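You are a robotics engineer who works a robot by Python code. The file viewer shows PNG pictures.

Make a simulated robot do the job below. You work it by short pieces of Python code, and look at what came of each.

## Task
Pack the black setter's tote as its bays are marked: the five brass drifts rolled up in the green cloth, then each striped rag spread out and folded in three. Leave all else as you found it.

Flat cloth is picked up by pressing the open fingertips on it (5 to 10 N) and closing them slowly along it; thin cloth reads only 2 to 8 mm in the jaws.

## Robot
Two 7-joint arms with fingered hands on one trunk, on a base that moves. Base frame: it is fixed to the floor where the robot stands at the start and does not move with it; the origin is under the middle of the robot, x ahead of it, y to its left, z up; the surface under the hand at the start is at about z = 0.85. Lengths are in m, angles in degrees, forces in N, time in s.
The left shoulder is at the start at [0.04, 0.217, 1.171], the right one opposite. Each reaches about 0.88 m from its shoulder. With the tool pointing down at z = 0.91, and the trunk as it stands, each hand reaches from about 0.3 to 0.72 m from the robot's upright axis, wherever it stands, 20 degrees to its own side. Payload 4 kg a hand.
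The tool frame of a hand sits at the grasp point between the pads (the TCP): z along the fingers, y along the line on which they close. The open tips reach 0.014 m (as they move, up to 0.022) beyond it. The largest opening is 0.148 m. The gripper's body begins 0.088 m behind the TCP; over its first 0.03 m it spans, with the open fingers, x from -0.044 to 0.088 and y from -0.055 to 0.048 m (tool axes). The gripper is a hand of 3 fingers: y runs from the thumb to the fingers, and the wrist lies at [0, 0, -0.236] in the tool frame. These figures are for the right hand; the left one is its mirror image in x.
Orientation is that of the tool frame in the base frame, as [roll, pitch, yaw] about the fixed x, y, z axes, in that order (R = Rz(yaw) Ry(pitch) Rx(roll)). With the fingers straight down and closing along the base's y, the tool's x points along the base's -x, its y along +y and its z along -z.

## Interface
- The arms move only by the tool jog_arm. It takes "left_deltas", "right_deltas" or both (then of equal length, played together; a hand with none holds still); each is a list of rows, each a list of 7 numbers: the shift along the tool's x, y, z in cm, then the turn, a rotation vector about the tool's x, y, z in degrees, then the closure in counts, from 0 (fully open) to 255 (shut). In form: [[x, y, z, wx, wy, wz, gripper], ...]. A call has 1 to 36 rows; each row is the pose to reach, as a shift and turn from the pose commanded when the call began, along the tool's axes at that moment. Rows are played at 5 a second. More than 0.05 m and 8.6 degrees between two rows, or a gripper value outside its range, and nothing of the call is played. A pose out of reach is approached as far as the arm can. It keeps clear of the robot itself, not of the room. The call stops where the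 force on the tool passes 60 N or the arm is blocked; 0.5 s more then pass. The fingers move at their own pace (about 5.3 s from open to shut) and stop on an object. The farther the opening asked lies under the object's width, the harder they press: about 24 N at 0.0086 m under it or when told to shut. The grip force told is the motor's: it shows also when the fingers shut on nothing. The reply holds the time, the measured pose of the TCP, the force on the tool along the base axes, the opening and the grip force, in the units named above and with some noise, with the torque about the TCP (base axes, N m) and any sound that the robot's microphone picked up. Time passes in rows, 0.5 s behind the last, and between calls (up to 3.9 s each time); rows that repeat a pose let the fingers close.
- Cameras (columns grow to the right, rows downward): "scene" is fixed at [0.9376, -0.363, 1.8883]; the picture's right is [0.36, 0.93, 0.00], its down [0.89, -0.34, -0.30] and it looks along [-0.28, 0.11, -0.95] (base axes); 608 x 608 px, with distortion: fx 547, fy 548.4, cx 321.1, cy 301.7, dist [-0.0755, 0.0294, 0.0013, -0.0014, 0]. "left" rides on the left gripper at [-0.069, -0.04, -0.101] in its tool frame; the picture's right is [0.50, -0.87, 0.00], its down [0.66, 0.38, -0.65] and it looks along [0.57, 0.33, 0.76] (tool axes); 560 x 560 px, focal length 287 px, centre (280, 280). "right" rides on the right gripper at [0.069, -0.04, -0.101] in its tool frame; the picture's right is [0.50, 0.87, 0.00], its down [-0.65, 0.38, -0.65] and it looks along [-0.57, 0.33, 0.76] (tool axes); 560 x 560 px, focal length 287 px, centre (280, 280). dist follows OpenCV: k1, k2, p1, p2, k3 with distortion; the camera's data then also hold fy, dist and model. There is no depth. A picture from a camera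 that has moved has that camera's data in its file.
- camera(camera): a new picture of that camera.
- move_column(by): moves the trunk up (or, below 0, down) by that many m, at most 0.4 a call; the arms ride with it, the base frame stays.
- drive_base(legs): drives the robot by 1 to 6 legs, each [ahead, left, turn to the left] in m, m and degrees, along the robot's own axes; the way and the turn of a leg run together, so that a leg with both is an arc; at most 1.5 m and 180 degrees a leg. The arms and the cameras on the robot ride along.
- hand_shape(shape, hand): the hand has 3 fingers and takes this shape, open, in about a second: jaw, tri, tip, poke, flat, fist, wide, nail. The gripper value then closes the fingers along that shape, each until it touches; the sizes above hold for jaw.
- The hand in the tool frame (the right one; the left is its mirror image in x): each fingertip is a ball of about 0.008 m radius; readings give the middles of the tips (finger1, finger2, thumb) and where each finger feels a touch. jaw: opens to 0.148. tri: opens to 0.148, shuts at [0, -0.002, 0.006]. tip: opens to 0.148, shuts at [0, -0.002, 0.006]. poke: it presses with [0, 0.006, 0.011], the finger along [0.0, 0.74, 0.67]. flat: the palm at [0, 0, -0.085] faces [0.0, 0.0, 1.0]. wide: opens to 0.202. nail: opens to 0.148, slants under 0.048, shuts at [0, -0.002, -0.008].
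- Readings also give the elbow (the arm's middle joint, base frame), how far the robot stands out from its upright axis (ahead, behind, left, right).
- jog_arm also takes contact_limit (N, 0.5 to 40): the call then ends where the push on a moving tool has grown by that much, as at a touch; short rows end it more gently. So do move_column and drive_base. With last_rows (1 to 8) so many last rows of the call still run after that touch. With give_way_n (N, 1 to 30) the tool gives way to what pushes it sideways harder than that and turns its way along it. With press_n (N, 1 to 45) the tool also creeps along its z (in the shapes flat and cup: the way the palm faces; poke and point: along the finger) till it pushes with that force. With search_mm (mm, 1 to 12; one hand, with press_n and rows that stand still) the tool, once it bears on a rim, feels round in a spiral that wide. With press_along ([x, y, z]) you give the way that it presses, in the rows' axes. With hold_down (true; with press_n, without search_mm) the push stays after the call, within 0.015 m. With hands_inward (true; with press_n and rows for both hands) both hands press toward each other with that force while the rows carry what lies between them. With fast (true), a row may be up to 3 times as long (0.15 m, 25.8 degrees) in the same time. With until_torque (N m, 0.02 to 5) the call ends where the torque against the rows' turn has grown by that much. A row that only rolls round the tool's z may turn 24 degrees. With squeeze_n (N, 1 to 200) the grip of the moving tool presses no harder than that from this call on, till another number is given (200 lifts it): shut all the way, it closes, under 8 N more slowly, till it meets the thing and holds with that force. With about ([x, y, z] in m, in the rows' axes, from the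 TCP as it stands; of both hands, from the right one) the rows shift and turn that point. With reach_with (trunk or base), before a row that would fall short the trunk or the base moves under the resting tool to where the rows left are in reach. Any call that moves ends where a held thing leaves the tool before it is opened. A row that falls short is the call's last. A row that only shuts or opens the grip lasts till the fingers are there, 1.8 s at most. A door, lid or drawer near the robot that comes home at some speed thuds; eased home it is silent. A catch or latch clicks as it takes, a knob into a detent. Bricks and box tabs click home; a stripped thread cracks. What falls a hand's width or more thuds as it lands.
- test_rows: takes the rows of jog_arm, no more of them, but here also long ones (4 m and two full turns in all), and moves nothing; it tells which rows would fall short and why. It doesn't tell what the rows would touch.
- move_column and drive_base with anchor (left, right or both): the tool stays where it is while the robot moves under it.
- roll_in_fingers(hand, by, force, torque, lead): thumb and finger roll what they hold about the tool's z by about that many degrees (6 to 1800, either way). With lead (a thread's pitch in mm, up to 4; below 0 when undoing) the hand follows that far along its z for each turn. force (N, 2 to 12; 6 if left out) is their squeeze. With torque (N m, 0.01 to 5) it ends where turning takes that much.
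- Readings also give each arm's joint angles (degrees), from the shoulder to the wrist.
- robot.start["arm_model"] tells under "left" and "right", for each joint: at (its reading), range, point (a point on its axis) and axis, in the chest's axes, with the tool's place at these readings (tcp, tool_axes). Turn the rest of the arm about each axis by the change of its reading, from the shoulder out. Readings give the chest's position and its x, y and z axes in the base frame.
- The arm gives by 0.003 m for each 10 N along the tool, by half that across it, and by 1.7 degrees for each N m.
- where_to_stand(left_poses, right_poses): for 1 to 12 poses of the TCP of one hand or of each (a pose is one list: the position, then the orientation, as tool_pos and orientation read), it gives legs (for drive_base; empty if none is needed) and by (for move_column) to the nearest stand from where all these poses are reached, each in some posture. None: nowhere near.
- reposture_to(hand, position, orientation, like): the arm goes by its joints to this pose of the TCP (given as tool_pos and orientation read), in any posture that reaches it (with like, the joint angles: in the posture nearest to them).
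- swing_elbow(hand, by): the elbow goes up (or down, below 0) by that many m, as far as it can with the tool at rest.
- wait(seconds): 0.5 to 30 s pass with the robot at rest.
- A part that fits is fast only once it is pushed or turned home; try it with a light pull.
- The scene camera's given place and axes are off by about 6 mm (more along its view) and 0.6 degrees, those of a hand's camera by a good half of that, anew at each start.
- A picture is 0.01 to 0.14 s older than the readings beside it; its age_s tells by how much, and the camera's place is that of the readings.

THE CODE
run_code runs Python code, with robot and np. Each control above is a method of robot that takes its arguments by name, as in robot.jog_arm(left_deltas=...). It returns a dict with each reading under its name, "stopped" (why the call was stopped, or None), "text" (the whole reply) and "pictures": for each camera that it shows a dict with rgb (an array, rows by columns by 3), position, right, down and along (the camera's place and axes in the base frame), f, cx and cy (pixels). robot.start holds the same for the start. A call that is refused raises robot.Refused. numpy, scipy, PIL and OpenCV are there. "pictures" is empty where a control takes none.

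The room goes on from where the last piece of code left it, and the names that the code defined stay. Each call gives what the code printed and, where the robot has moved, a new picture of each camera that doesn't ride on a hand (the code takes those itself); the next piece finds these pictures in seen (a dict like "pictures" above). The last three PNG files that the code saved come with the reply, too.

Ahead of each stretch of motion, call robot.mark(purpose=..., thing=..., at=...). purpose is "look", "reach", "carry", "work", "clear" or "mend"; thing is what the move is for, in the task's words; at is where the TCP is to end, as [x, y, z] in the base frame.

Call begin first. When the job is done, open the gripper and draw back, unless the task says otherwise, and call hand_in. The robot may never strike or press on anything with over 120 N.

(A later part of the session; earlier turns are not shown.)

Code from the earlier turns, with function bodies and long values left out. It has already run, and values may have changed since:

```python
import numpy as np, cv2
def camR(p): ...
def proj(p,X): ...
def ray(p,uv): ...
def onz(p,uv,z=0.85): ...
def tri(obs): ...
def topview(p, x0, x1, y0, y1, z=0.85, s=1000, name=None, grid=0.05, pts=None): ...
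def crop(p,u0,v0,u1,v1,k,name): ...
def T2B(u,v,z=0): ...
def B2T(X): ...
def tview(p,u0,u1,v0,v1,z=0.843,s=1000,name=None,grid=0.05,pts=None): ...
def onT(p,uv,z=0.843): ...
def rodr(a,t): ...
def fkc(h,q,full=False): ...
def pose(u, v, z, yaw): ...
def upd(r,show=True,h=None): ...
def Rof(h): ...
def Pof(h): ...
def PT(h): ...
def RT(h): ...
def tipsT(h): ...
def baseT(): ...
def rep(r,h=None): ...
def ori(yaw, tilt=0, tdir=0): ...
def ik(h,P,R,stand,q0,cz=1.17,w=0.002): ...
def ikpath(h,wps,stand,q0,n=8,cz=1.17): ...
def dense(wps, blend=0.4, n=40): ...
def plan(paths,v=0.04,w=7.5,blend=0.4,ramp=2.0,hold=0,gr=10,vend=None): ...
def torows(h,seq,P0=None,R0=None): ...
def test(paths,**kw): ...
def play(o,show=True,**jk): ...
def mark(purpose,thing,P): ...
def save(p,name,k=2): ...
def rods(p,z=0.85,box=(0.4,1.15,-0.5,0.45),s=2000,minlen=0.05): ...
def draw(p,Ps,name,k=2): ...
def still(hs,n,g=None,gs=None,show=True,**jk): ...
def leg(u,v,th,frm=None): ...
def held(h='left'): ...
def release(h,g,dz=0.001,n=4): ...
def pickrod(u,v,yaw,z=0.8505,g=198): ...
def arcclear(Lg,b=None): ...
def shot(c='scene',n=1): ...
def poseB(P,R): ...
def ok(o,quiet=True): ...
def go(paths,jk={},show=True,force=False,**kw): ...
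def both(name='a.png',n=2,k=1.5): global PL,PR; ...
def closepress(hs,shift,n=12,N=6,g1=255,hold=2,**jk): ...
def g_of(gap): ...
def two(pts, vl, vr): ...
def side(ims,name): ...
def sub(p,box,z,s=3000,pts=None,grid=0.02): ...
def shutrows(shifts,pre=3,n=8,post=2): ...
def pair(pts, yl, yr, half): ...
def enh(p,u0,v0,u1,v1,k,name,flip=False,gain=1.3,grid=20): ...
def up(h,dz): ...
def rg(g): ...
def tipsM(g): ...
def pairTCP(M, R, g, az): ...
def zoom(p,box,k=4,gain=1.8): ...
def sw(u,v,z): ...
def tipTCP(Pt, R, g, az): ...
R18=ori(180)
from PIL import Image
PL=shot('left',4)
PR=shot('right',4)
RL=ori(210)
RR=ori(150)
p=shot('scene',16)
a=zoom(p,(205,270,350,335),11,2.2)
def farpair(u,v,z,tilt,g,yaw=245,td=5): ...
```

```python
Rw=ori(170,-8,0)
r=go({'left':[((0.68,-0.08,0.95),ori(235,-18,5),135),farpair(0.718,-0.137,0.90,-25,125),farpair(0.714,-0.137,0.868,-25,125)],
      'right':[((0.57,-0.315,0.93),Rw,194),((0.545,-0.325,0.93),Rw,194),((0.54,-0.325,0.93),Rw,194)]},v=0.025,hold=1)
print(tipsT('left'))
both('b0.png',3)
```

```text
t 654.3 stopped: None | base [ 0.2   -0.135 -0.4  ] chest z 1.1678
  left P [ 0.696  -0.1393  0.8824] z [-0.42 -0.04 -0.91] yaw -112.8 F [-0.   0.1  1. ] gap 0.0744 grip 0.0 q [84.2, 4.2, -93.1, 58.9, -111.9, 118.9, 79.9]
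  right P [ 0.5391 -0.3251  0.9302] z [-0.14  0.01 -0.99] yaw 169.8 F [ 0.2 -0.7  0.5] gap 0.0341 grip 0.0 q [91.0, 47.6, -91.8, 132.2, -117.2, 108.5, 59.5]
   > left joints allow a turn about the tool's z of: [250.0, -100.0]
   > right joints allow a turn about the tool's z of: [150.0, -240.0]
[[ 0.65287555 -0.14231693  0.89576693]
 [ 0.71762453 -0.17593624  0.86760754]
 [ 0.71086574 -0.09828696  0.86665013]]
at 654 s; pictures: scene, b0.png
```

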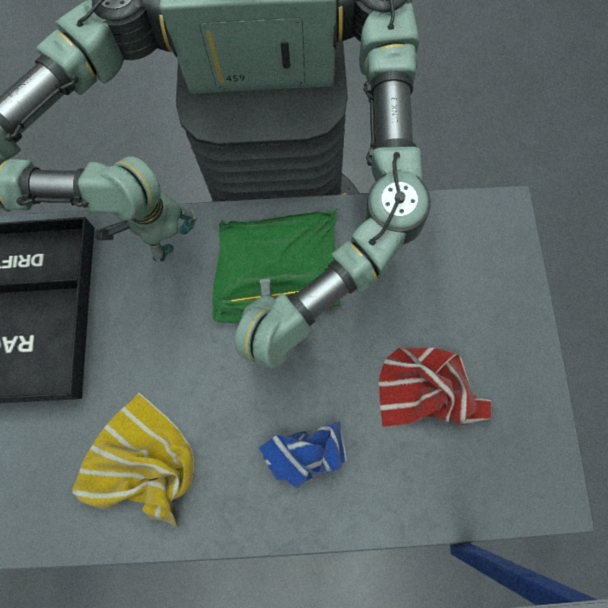

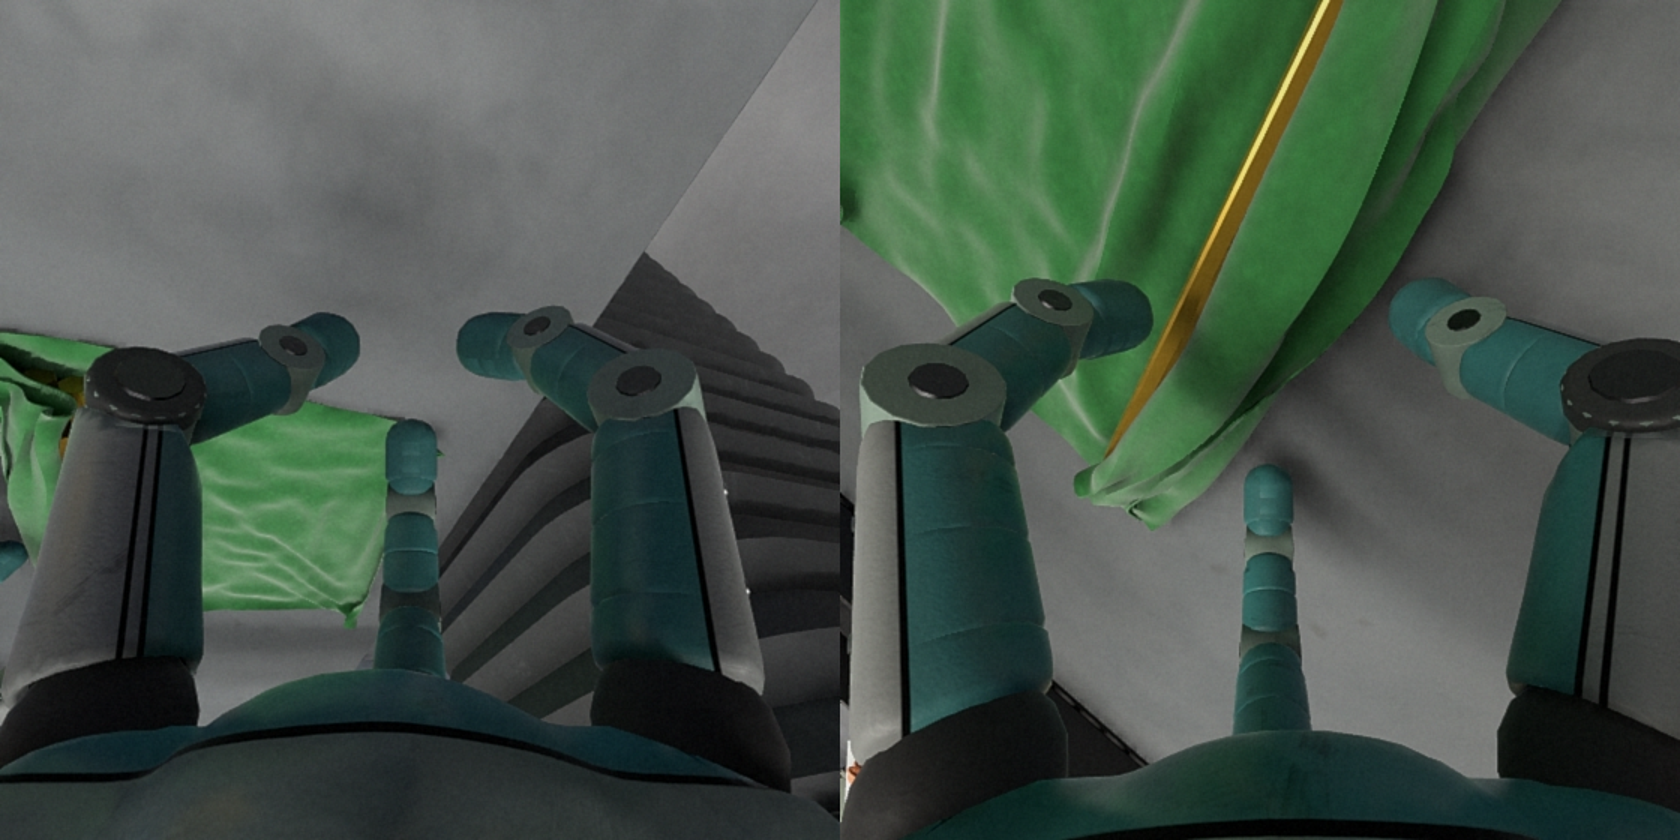

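```python
mark('work','green cloth',(0.62,-0.14,0.895))
vv=-0.137
r=go({'left':[farpair(0.704,vv,0.872,-25,125),farpair(0.697,vv,0.883,-25,125),farpair(0.684,vv,0.890,-23,125),farpair(0.660,vv-0.002,0.890,-18,125),farpair(0.640,vv-0.003,0.886,-15,125)]},v=0.006,hold=1)
print(tipsT('left'))
both('b0.png',3)
```

```text
t 658.2 stopped: None | base [ 0.2   -0.135 -0.4  ] chest z 1.1678
  left P [ 0.619  -0.1416  0.898 ] z [-0.26 -0.02 -0.97] yaw -114.1 F [0.5 0.2 0.7] gap 0.0744 grip 0.1 q [82.7, 12.8, -87.2, 94.1, -119.2, 113.1, 109.7]
   > left joints allow a turn about the tool's z of: [280.0, -90.0]
[[ 0.57422491 -0.1448836   0.9037358 ]
 [ 0.64297711 -0.17795818  0.88656468]
 [ 0.63616293 -0.10031301  0.88566833]]
at 658 s; pictures: scene, b0.png
```

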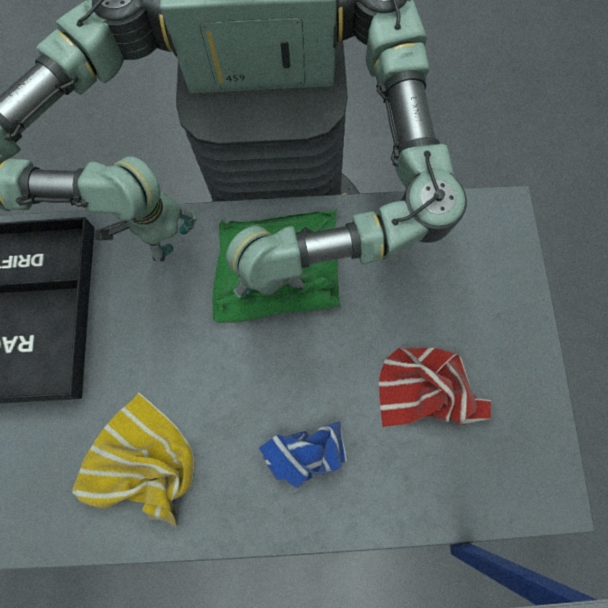

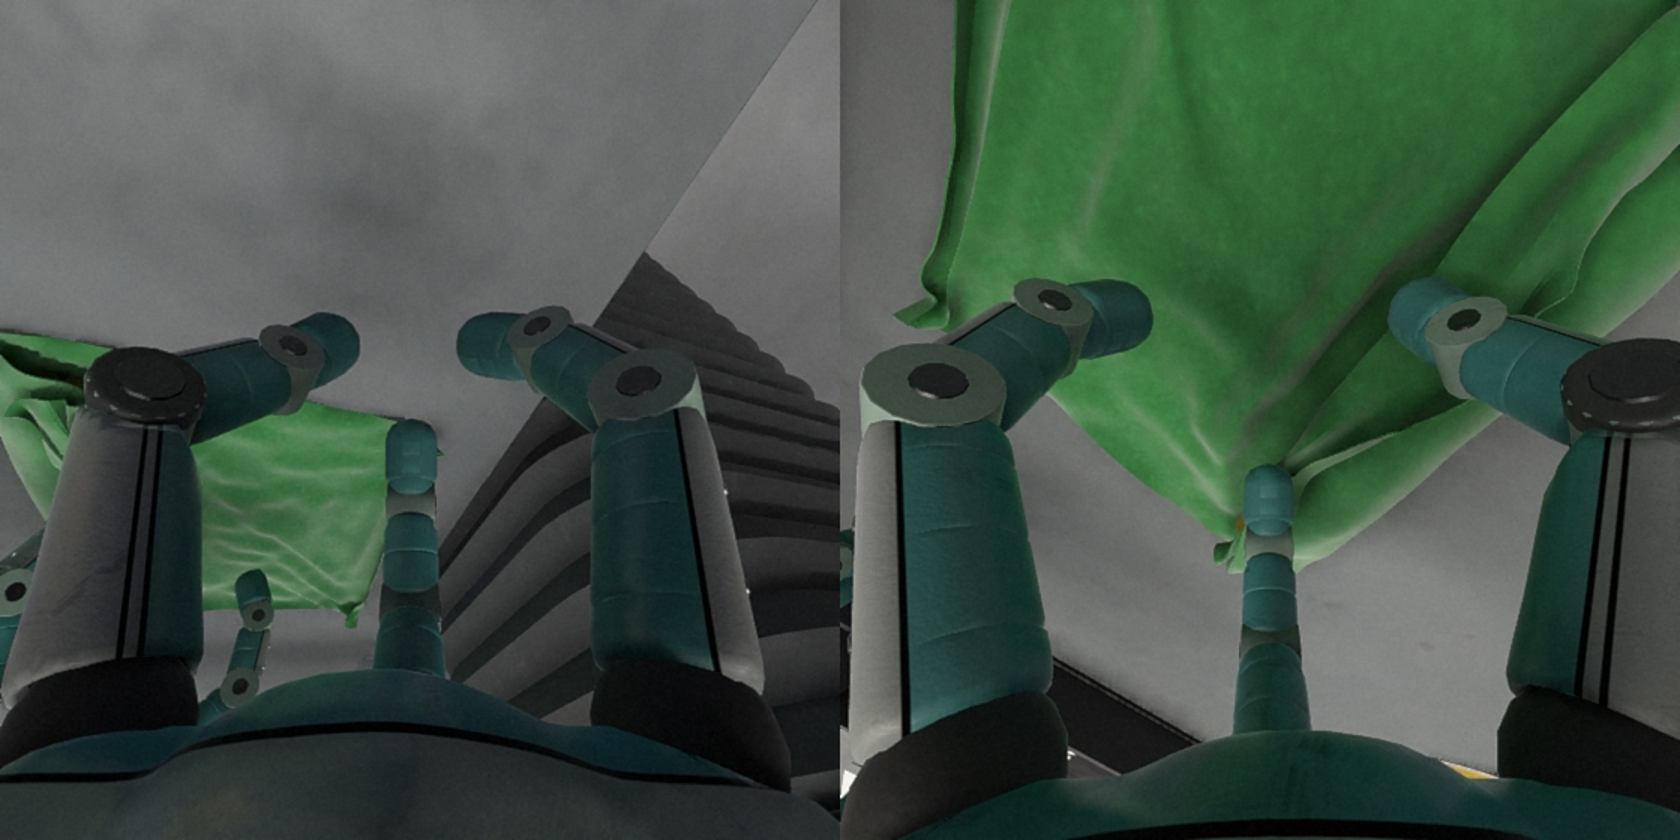

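```python
mark('reach','green cloth',(0.485,-0.005,0.90))
Rm=ori(180,-10,0)
r=go({'left':[((0.60,-0.135,0.915),ori(238,-14,4),135),((0.54,-0.05,0.925),ori(205,-11,0),175),((0.485,-0.003,0.90),Rm,194)],
      'right':[((0.53,-0.32,0.93),Rw,194),((0.51,-0.28,0.92),Rm,194),((0.492,-0.243,0.90),Rm,194)]},v=0.025,hold=2)
both('b0.png',3)
p=shot('scene',12)
tview(p,0.44,0.74,-0.32,0.06,z=0.86,s=4000,name='t.png')
side([sub(PR,(0.44,0.54,-0.29,-0.17),0.854,5500),sub(PL,(0.44,0.54,-0.07,0.05),0.854,5500)],'t2.png')
```

```text
t 661.8 stopped: None | base [ 0.2   -0.135 -0.4  ] chest z 1.168
  left P [ 0.4853 -0.0031  0.9003] z [-0.17 -0.   -0.98] yaw -180.0 F [ 0.8 -0.2  0.2] gap 0.0361 grip 0.0 q [85.0, 35.9, -92.4, 138.9, -120.6, 105.7, 69.7]
  right P [ 0.4914 -0.243   0.8997] z [-0.18 -0.01 -0.98] yaw -180.0 F [ 0.2 -0.7  0.2] gap 0.0341 grip 0.1 q [84.6, 32.2, -91.9, 136.1, -120.8, 106.7, 69.5]
   > left_mean force: [0.41, -0.2, 0.44]
   > right_mean force: [0.08, -0.65, 0.44]
   > left joints allow a turn about the tool's z of: [250.0, -140.0]
   > right joints allow a turn about the tool's z of: [140.0, -250.0]
at 662 s; pictures: scene, b0.png, t.png, t2.png
```

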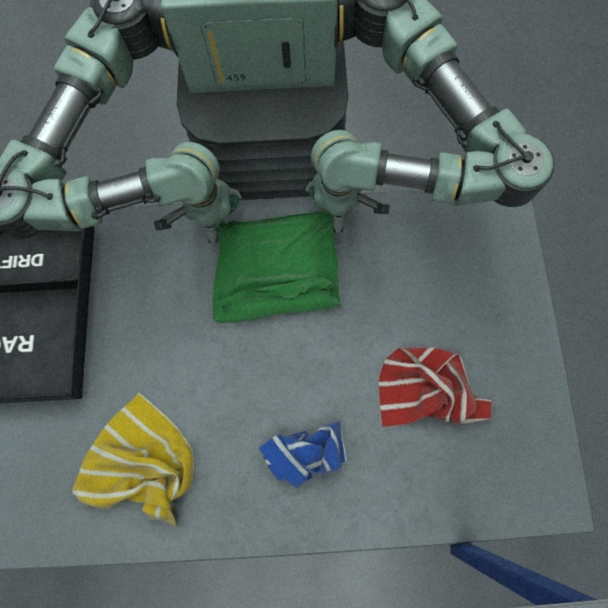

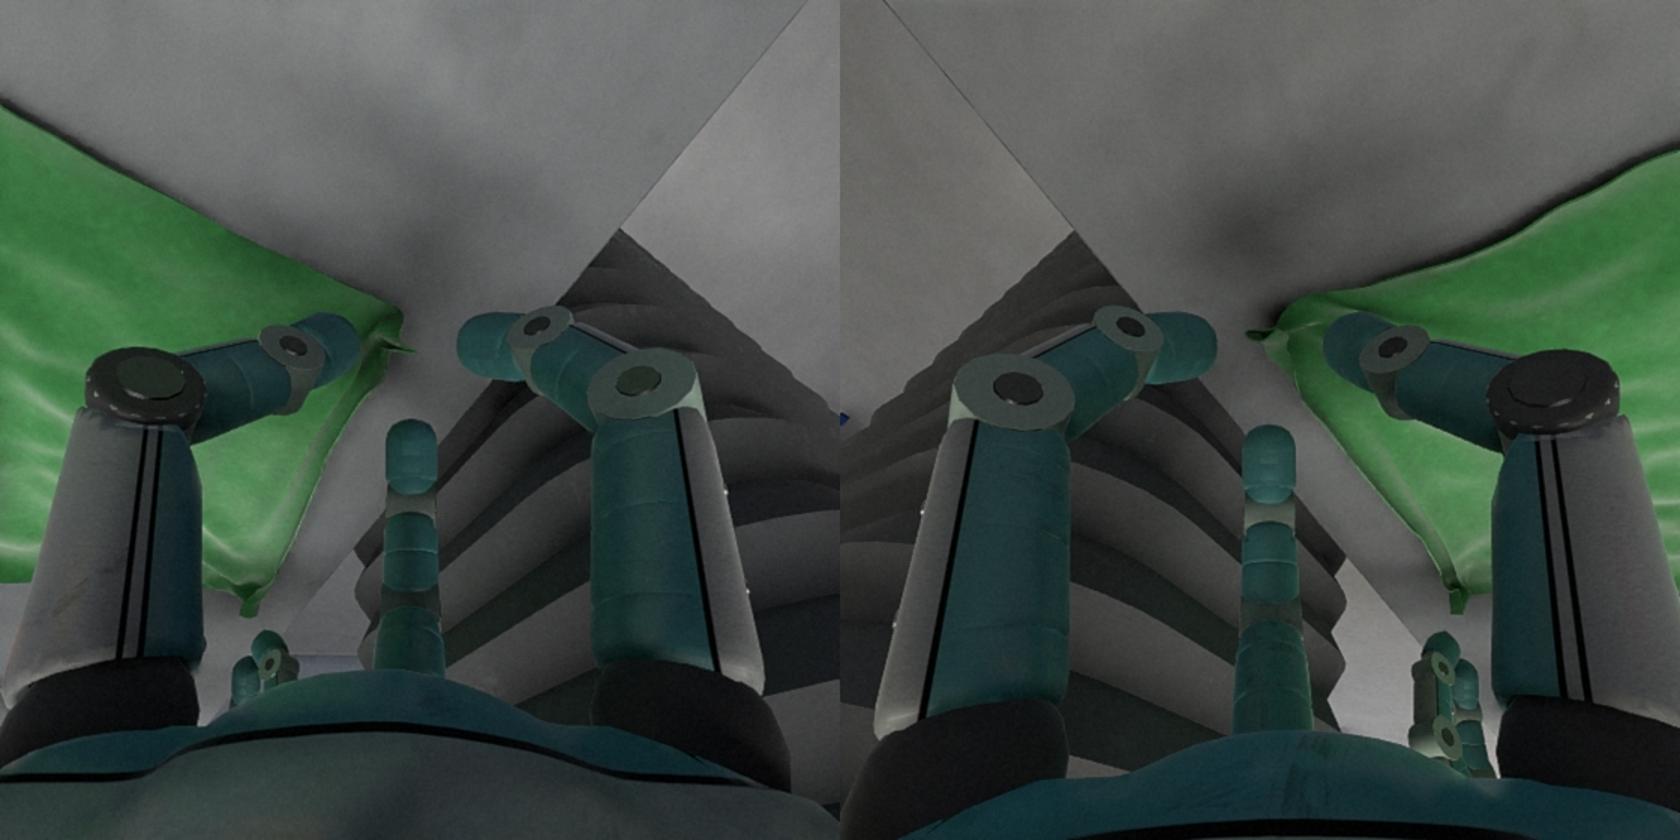

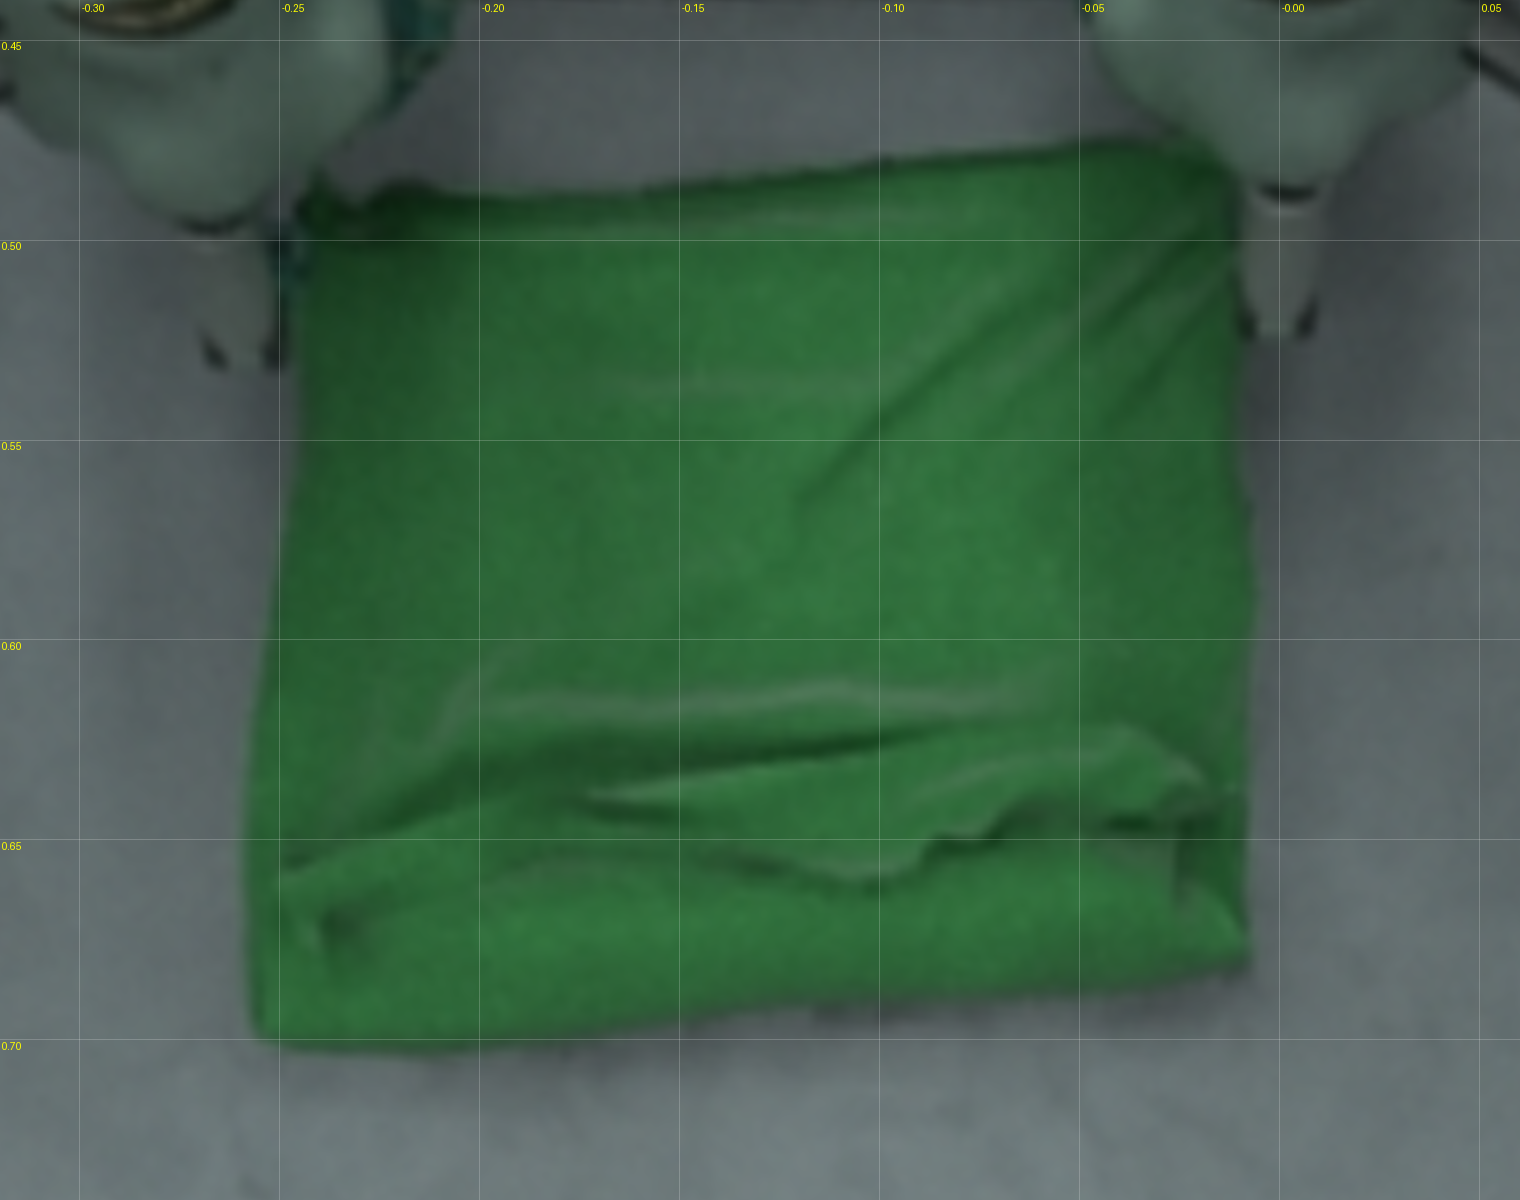

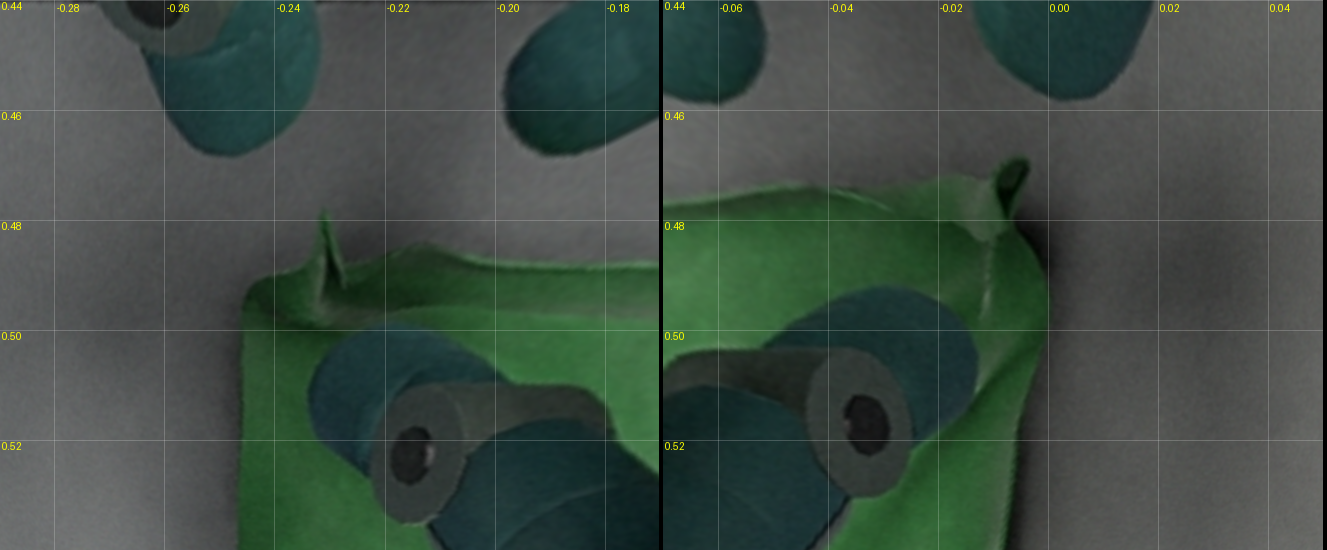

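```python
o=plan({'left':[((0.480,-0.010,0.885),R18,196),((0.480,-0.010,0.870),R18,196)],'right':[((0.490,-0.236,0.885),R18,196),((0.490,-0.236,0.870),R18,196)]},v=0.012,ramp=1)
ok(o)
r=play(o,reach_with='trunk')
print(r['text'][:600])
```

```text
4 rows; left hand would fall short: row 2, 3, 4 (row 2: joint 4 at its end (1 is at the shoulder); short by 0.004 m and 2.0 degrees; the last pose is in reach with the trunk moved by 0.05 m; with reach_with the robot looks for a place from which the rows are in reach)
t 665.1 stopped: None | base [ 0.2   -0.135 -0.4  ] chest z 1.2182
  left P [ 0.4799 -0.0098  0.8691] z [-0.  0. -1.] yaw -180.0 F [-0.3  0.1  1. ] gap 0.035 grip 0.1 q [77.1, 32.2, -105.0, 142.7, -146.8, 104.2, 80.4]
  right P [ 0.4906 -0.236   0.8698] z [ 0.  0. -1.] yaw -179.9 F [ 0.5 -0.6  0.1] gap 0.0341 grip 0.0 q [77.3, 29.2, -103.8, 139.6, -145.4, 103.9, 79.7]
   > left joints allow a turn about the tool's z of: [290.0, -110.0]
   > right joints allow a turn about the tool's z of: [110.0, -290.0]
   > moved under the tool (ahead, left, up): [0.0, 0.0, 0.05]
clock: 665.1
left_tool_pos: [0.4545, -0.1545, 0.8691]
left_orientation: [179.9, 0.2, -107.6]
left_wrist_force: [-0.3, 0.2, 1.0]
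left_ft_torque: [-0.02, -0.04, 0.0]
left_finger_gap: 0.035
left_grip_force: 0.1
left_shape: jaw
left_fingertips: [[-0.0217, 0.013, 0.0059], [0.0227, 0.0126, 0.0053], [0.0006, -0.0248, 0.0061]]
left_joint angles: [77.1, 32.2, -105.0, 142.7, -146.8, 104.2, 80.4]
left_elbow: [0.61, 0.073, 1.139]
right_tool_pos: [0.3963, -0.3733, 0.8698]
right_orientation: [-179.8, 0.0, -107.5]
right_wrist_force: [0.3, -0.7, 0.1]
right_ft_torque: [0.08, 0.07, 0.04]
right_finger_gap: 0.034
at 665 s; pictures: scene
```

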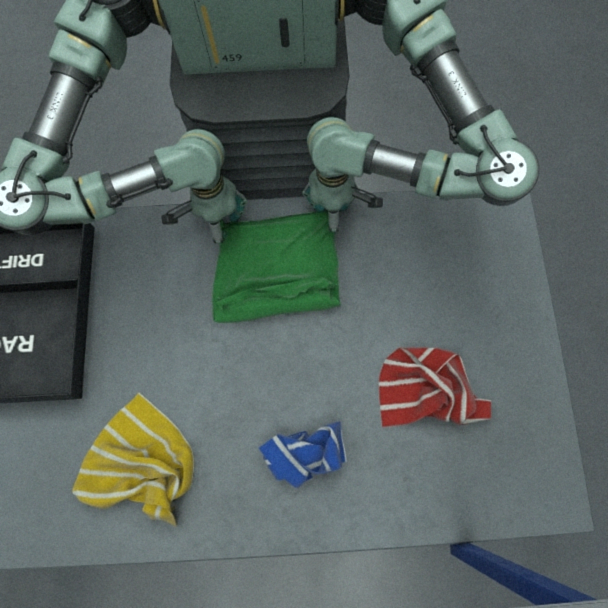

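```python
r=play(shutrows({'left':(0.002,0,0),'right':(0.002,0,0)},pre=3,n=8),press_n=9)
if not r['stopped']:
    mark('work','drifts in the green cloth',(0.80,-0.02,0.88))
    r=go({'left':[((0.505,-0.012,0.91),R18,255)],'right':[((0.515,-0.234,0.91),R18,255)]},v=0.012,hold=1)
both('b0.png',2)
```

```text
t 669.6 stopped: None | base [ 0.2   -0.135 -0.4  ] chest z 1.2182
  left P [ 0.4813 -0.0107  0.8655] z [-0. -0. -1.] yaw -180.0 F [-1.1  0.2  8.9] gap 0.0044 grip 24.5 q [76.6, 32.3, -105.1, 141.9, -147.0, 103.6, 79.8]
  right P [ 0.4911 -0.2349  0.8655] z [ 0.  0. -1.] yaw -179.7 F [-1.9  0.6  8.8] gap 0.0 grip 24.0 q [76.8, 29.4, -104.0, 138.8, -145.7, 103.2, 79.1]
   > left_mean force: [-1.1, 0.41, 8.81]
   > left_touch: [-, [0.0072, 0.0035, 0.0147], -]
   > right_mean force: [-1.45, 1.03, 8.62]
   > right_touch: [-, [-0.0048, 0.0049, 0.0165], -]
   > left joints allow a turn about the tool's z of: [290.0, -110.0]
   > right joints allow a turn about the tool's z of: [110.0, -290.0]
t 671.5 stopped: None | base [ 0.2   -0.135 -0.4  ] chest z 1.2181
  left P [ 0.5058 -0.0115  0.9068] z [-0.  0. -1.] yaw -180.0 F [-0.2 -0.2  0.4] gap 0.0043 grip 23.6 q [82.1, 33.2, -99.6, 140.6, -138.0, 104.8, 75.7]
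  right P [ 0.516  -0.2354  0.9063] z [ 0.  0. -1.] yaw 179.7 F [ 0.   0.  -0.4] gap 0.0 grip 24.1 q [82.0, 30.4, -98.9, 137.4, -137.4, 104.6, 75.2]
   > left joints allow a turn about the tool's z of: [280.0, -120.0]
   > right joints allow a turn about the tool's z of: [120.0, -280.0]
at 671 s; pictures: scene, b0.png
```

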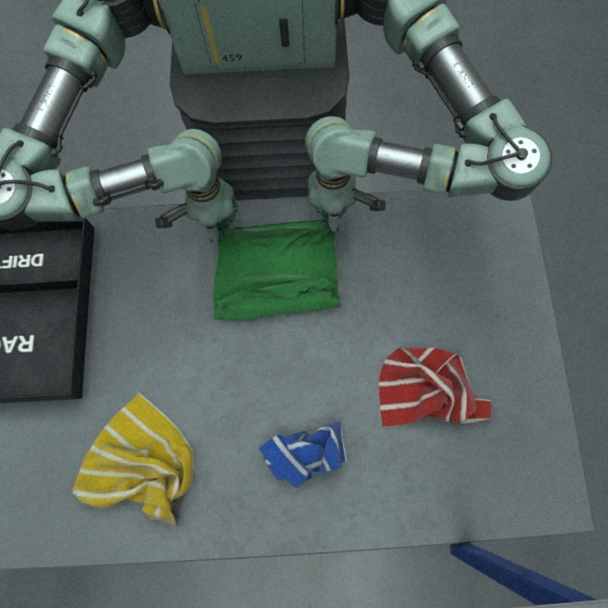

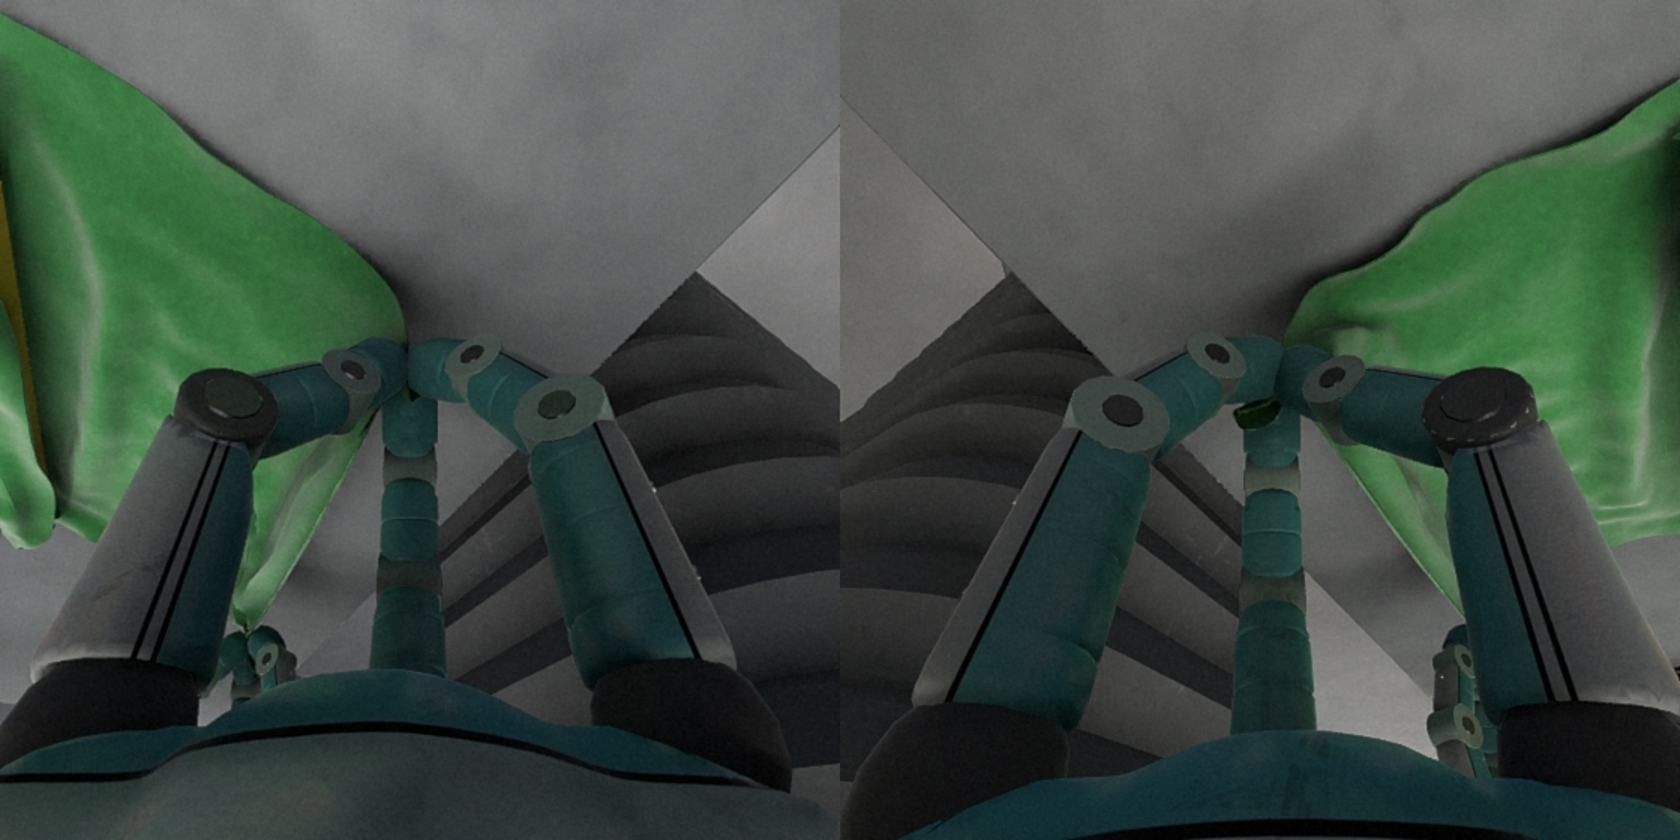

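```python
r=go({'left':[((0.56,-0.013,0.965),R18,255),((0.65,-0.013,0.995),R18,255),((0.73,-0.013,0.965),R18,255),((0.775,-0.011,0.905),R18,255)],
      'right':[((0.57,-0.236,0.965),R18,255),((0.66,-0.237,0.995),R18,255),((0.74,-0.238,0.965),R18,255),((0.787,-0.237,0.905),R18,255)]},v=0.02,hold=2)
both('b0.png',2)
p=shot('scene',8)
tview(p,0.58,0.86,-0.32,0.06,z=0.87,s=4000,name='t.png')
```

```text
t 676.0 stopped: None | base [ 0.2   -0.135 -0.4  ] chest z 1.2181
  left P [ 0.7749 -0.011   0.9059] z [ 0.01 -0.01 -1.  ] yaw -180.0 F [-0.9 -0.7  0.6] gap 0.0043 grip 23.8 q [86.5, 23.4, -98.1, 79.2, -120.6, 95.2, 27.8]
  right P [ 0.7875 -0.2366  0.9044] z [ 0.   -0.01 -1.  ] yaw -179.9 F [-0.5  0.2  0.7] gap 0.0 grip 24.2 q [86.5, 18.8, -98.5, 72.7, -119.6, 95.7, 25.0]
   > left_mean force: [-0.89, -0.42, 0.44]
   > right_mean force: [-0.1, 0.29, 0.5]
   > left joints allow a turn about the tool's z of: [200.0, -170.0]
   > right joints allow a turn about the tool's z of: [170.0, -200.0]
at 677 s; pictures: scene, b0.png, t.png
```

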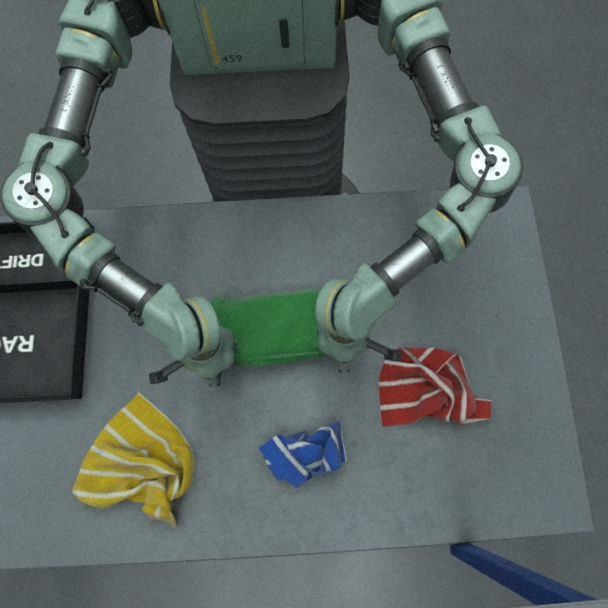

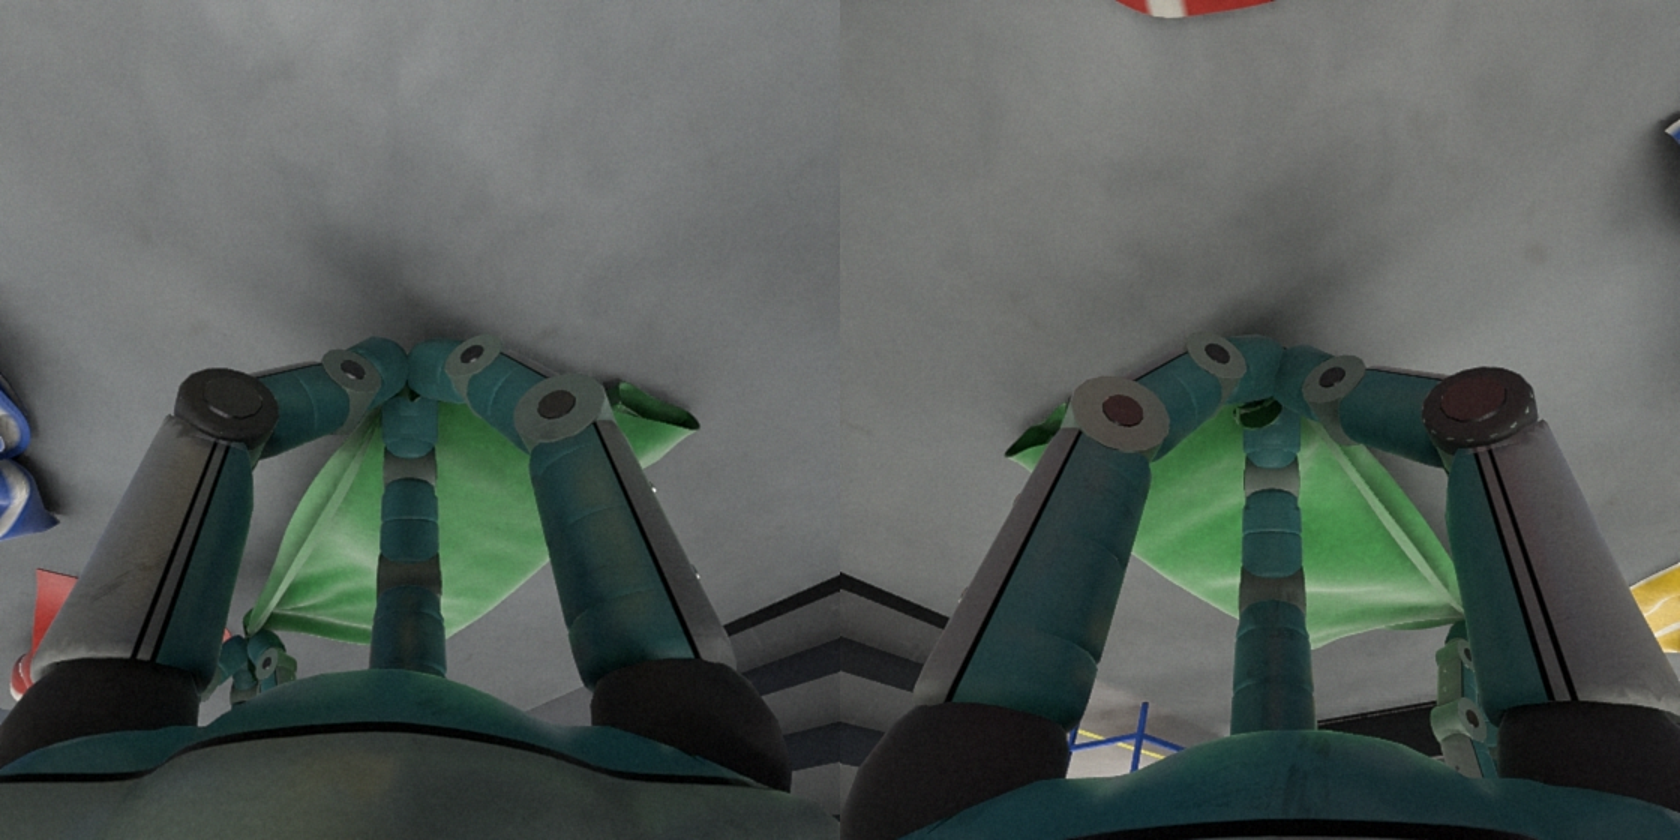

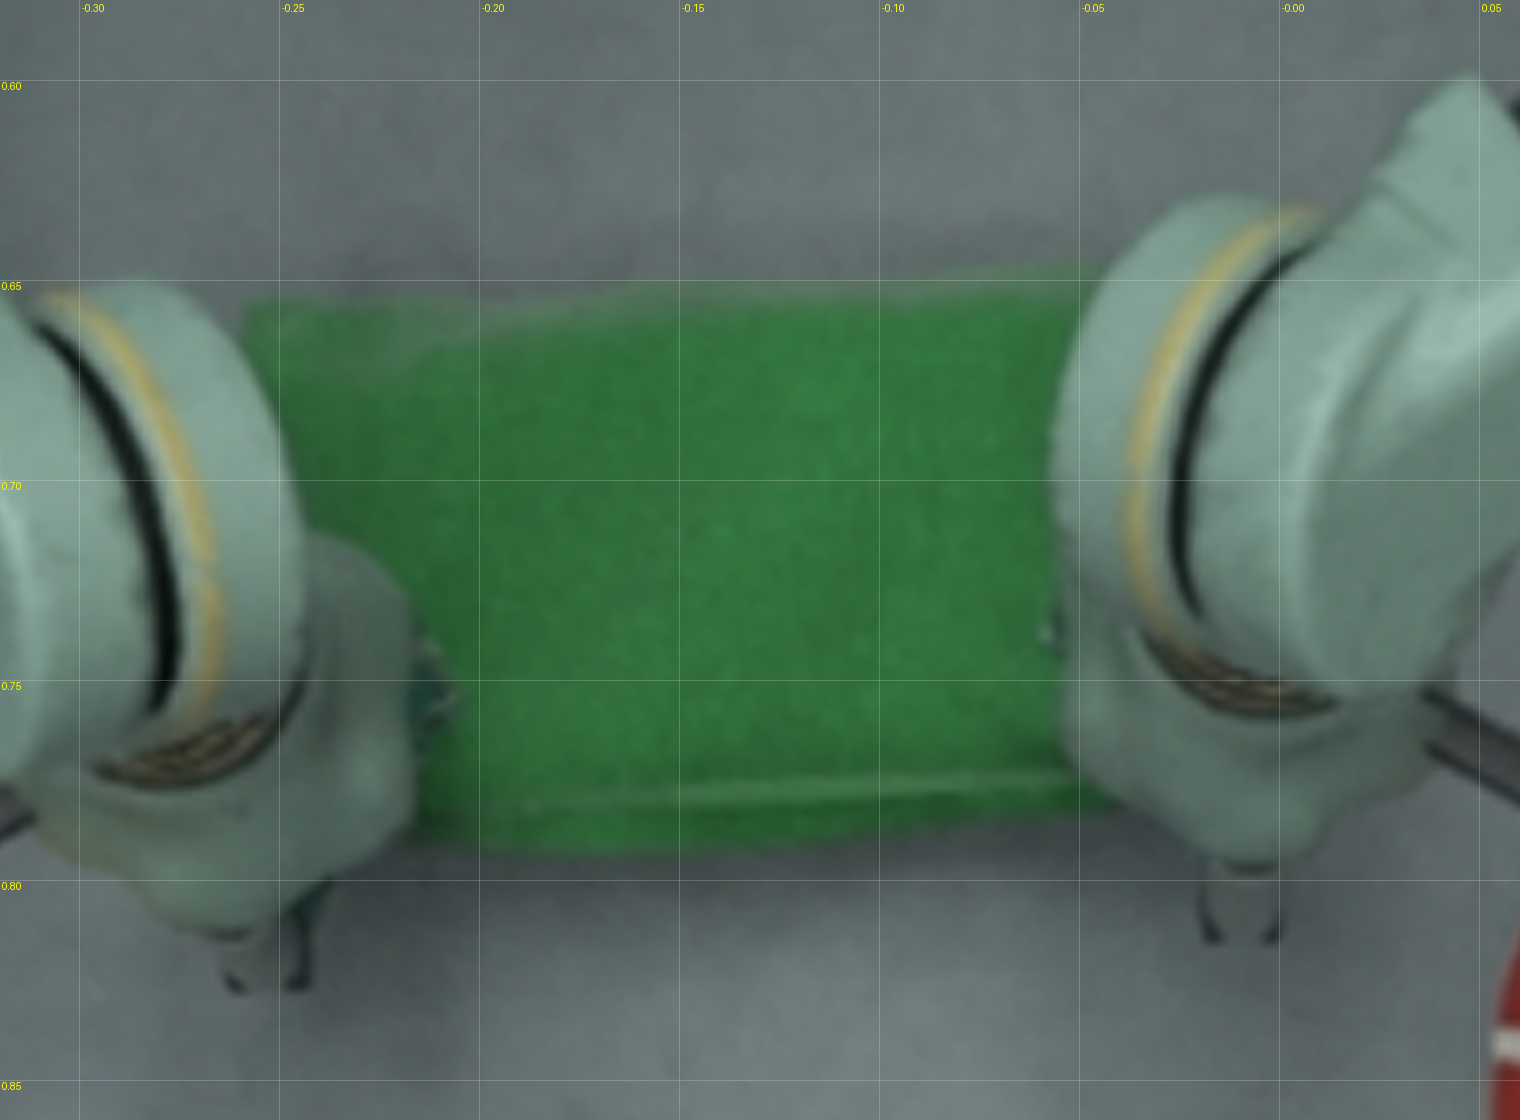

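```python
r=go({'left':[((0.792,-0.010,0.897),R18,255)],'right':[((0.81,-0.236,0.897),R18,255)]},v=0.006,hold=3)
both('b0.png',2)
p=shot('scene',8)
tview(p,0.58,0.86,-0.32,0.06,z=0.87,s=4000,name='t.png')
```

```text
t 678.9 stopped: None | base [ 0.2   -0.135 -0.4  ] chest z 1.2181
  left P [ 0.7925 -0.0096  0.897 ] z [ 0.  0. -1.] yaw 180.0 F [-1.3 -1.3  0.6] gap 0.0043 grip 23.9 q [85.8, 21.1, -98.5, 72.7, -119.7, 94.6, 23.9]
  right P [ 0.8102 -0.2358  0.8968] z [ 0. -0. -1.] yaw -179.9 F [-0.8  0.7  0.3] gap 0.0 grip 24.4 q [85.7, 15.6, -98.8, 63.9, -118.3, 94.9, 19.7]
   > left_mean force: [-1.36, -0.7, 0.52]
   > right_mean force: [-0.47, 0.81, 0.45]
   > left joints allow a turn about the tool's z of: [200.0, -170.0]
   > right joints allow a turn about the tool's z of: [170.0, -190.0]
at 679 s; pictures: scene, b0.png, t.png
```

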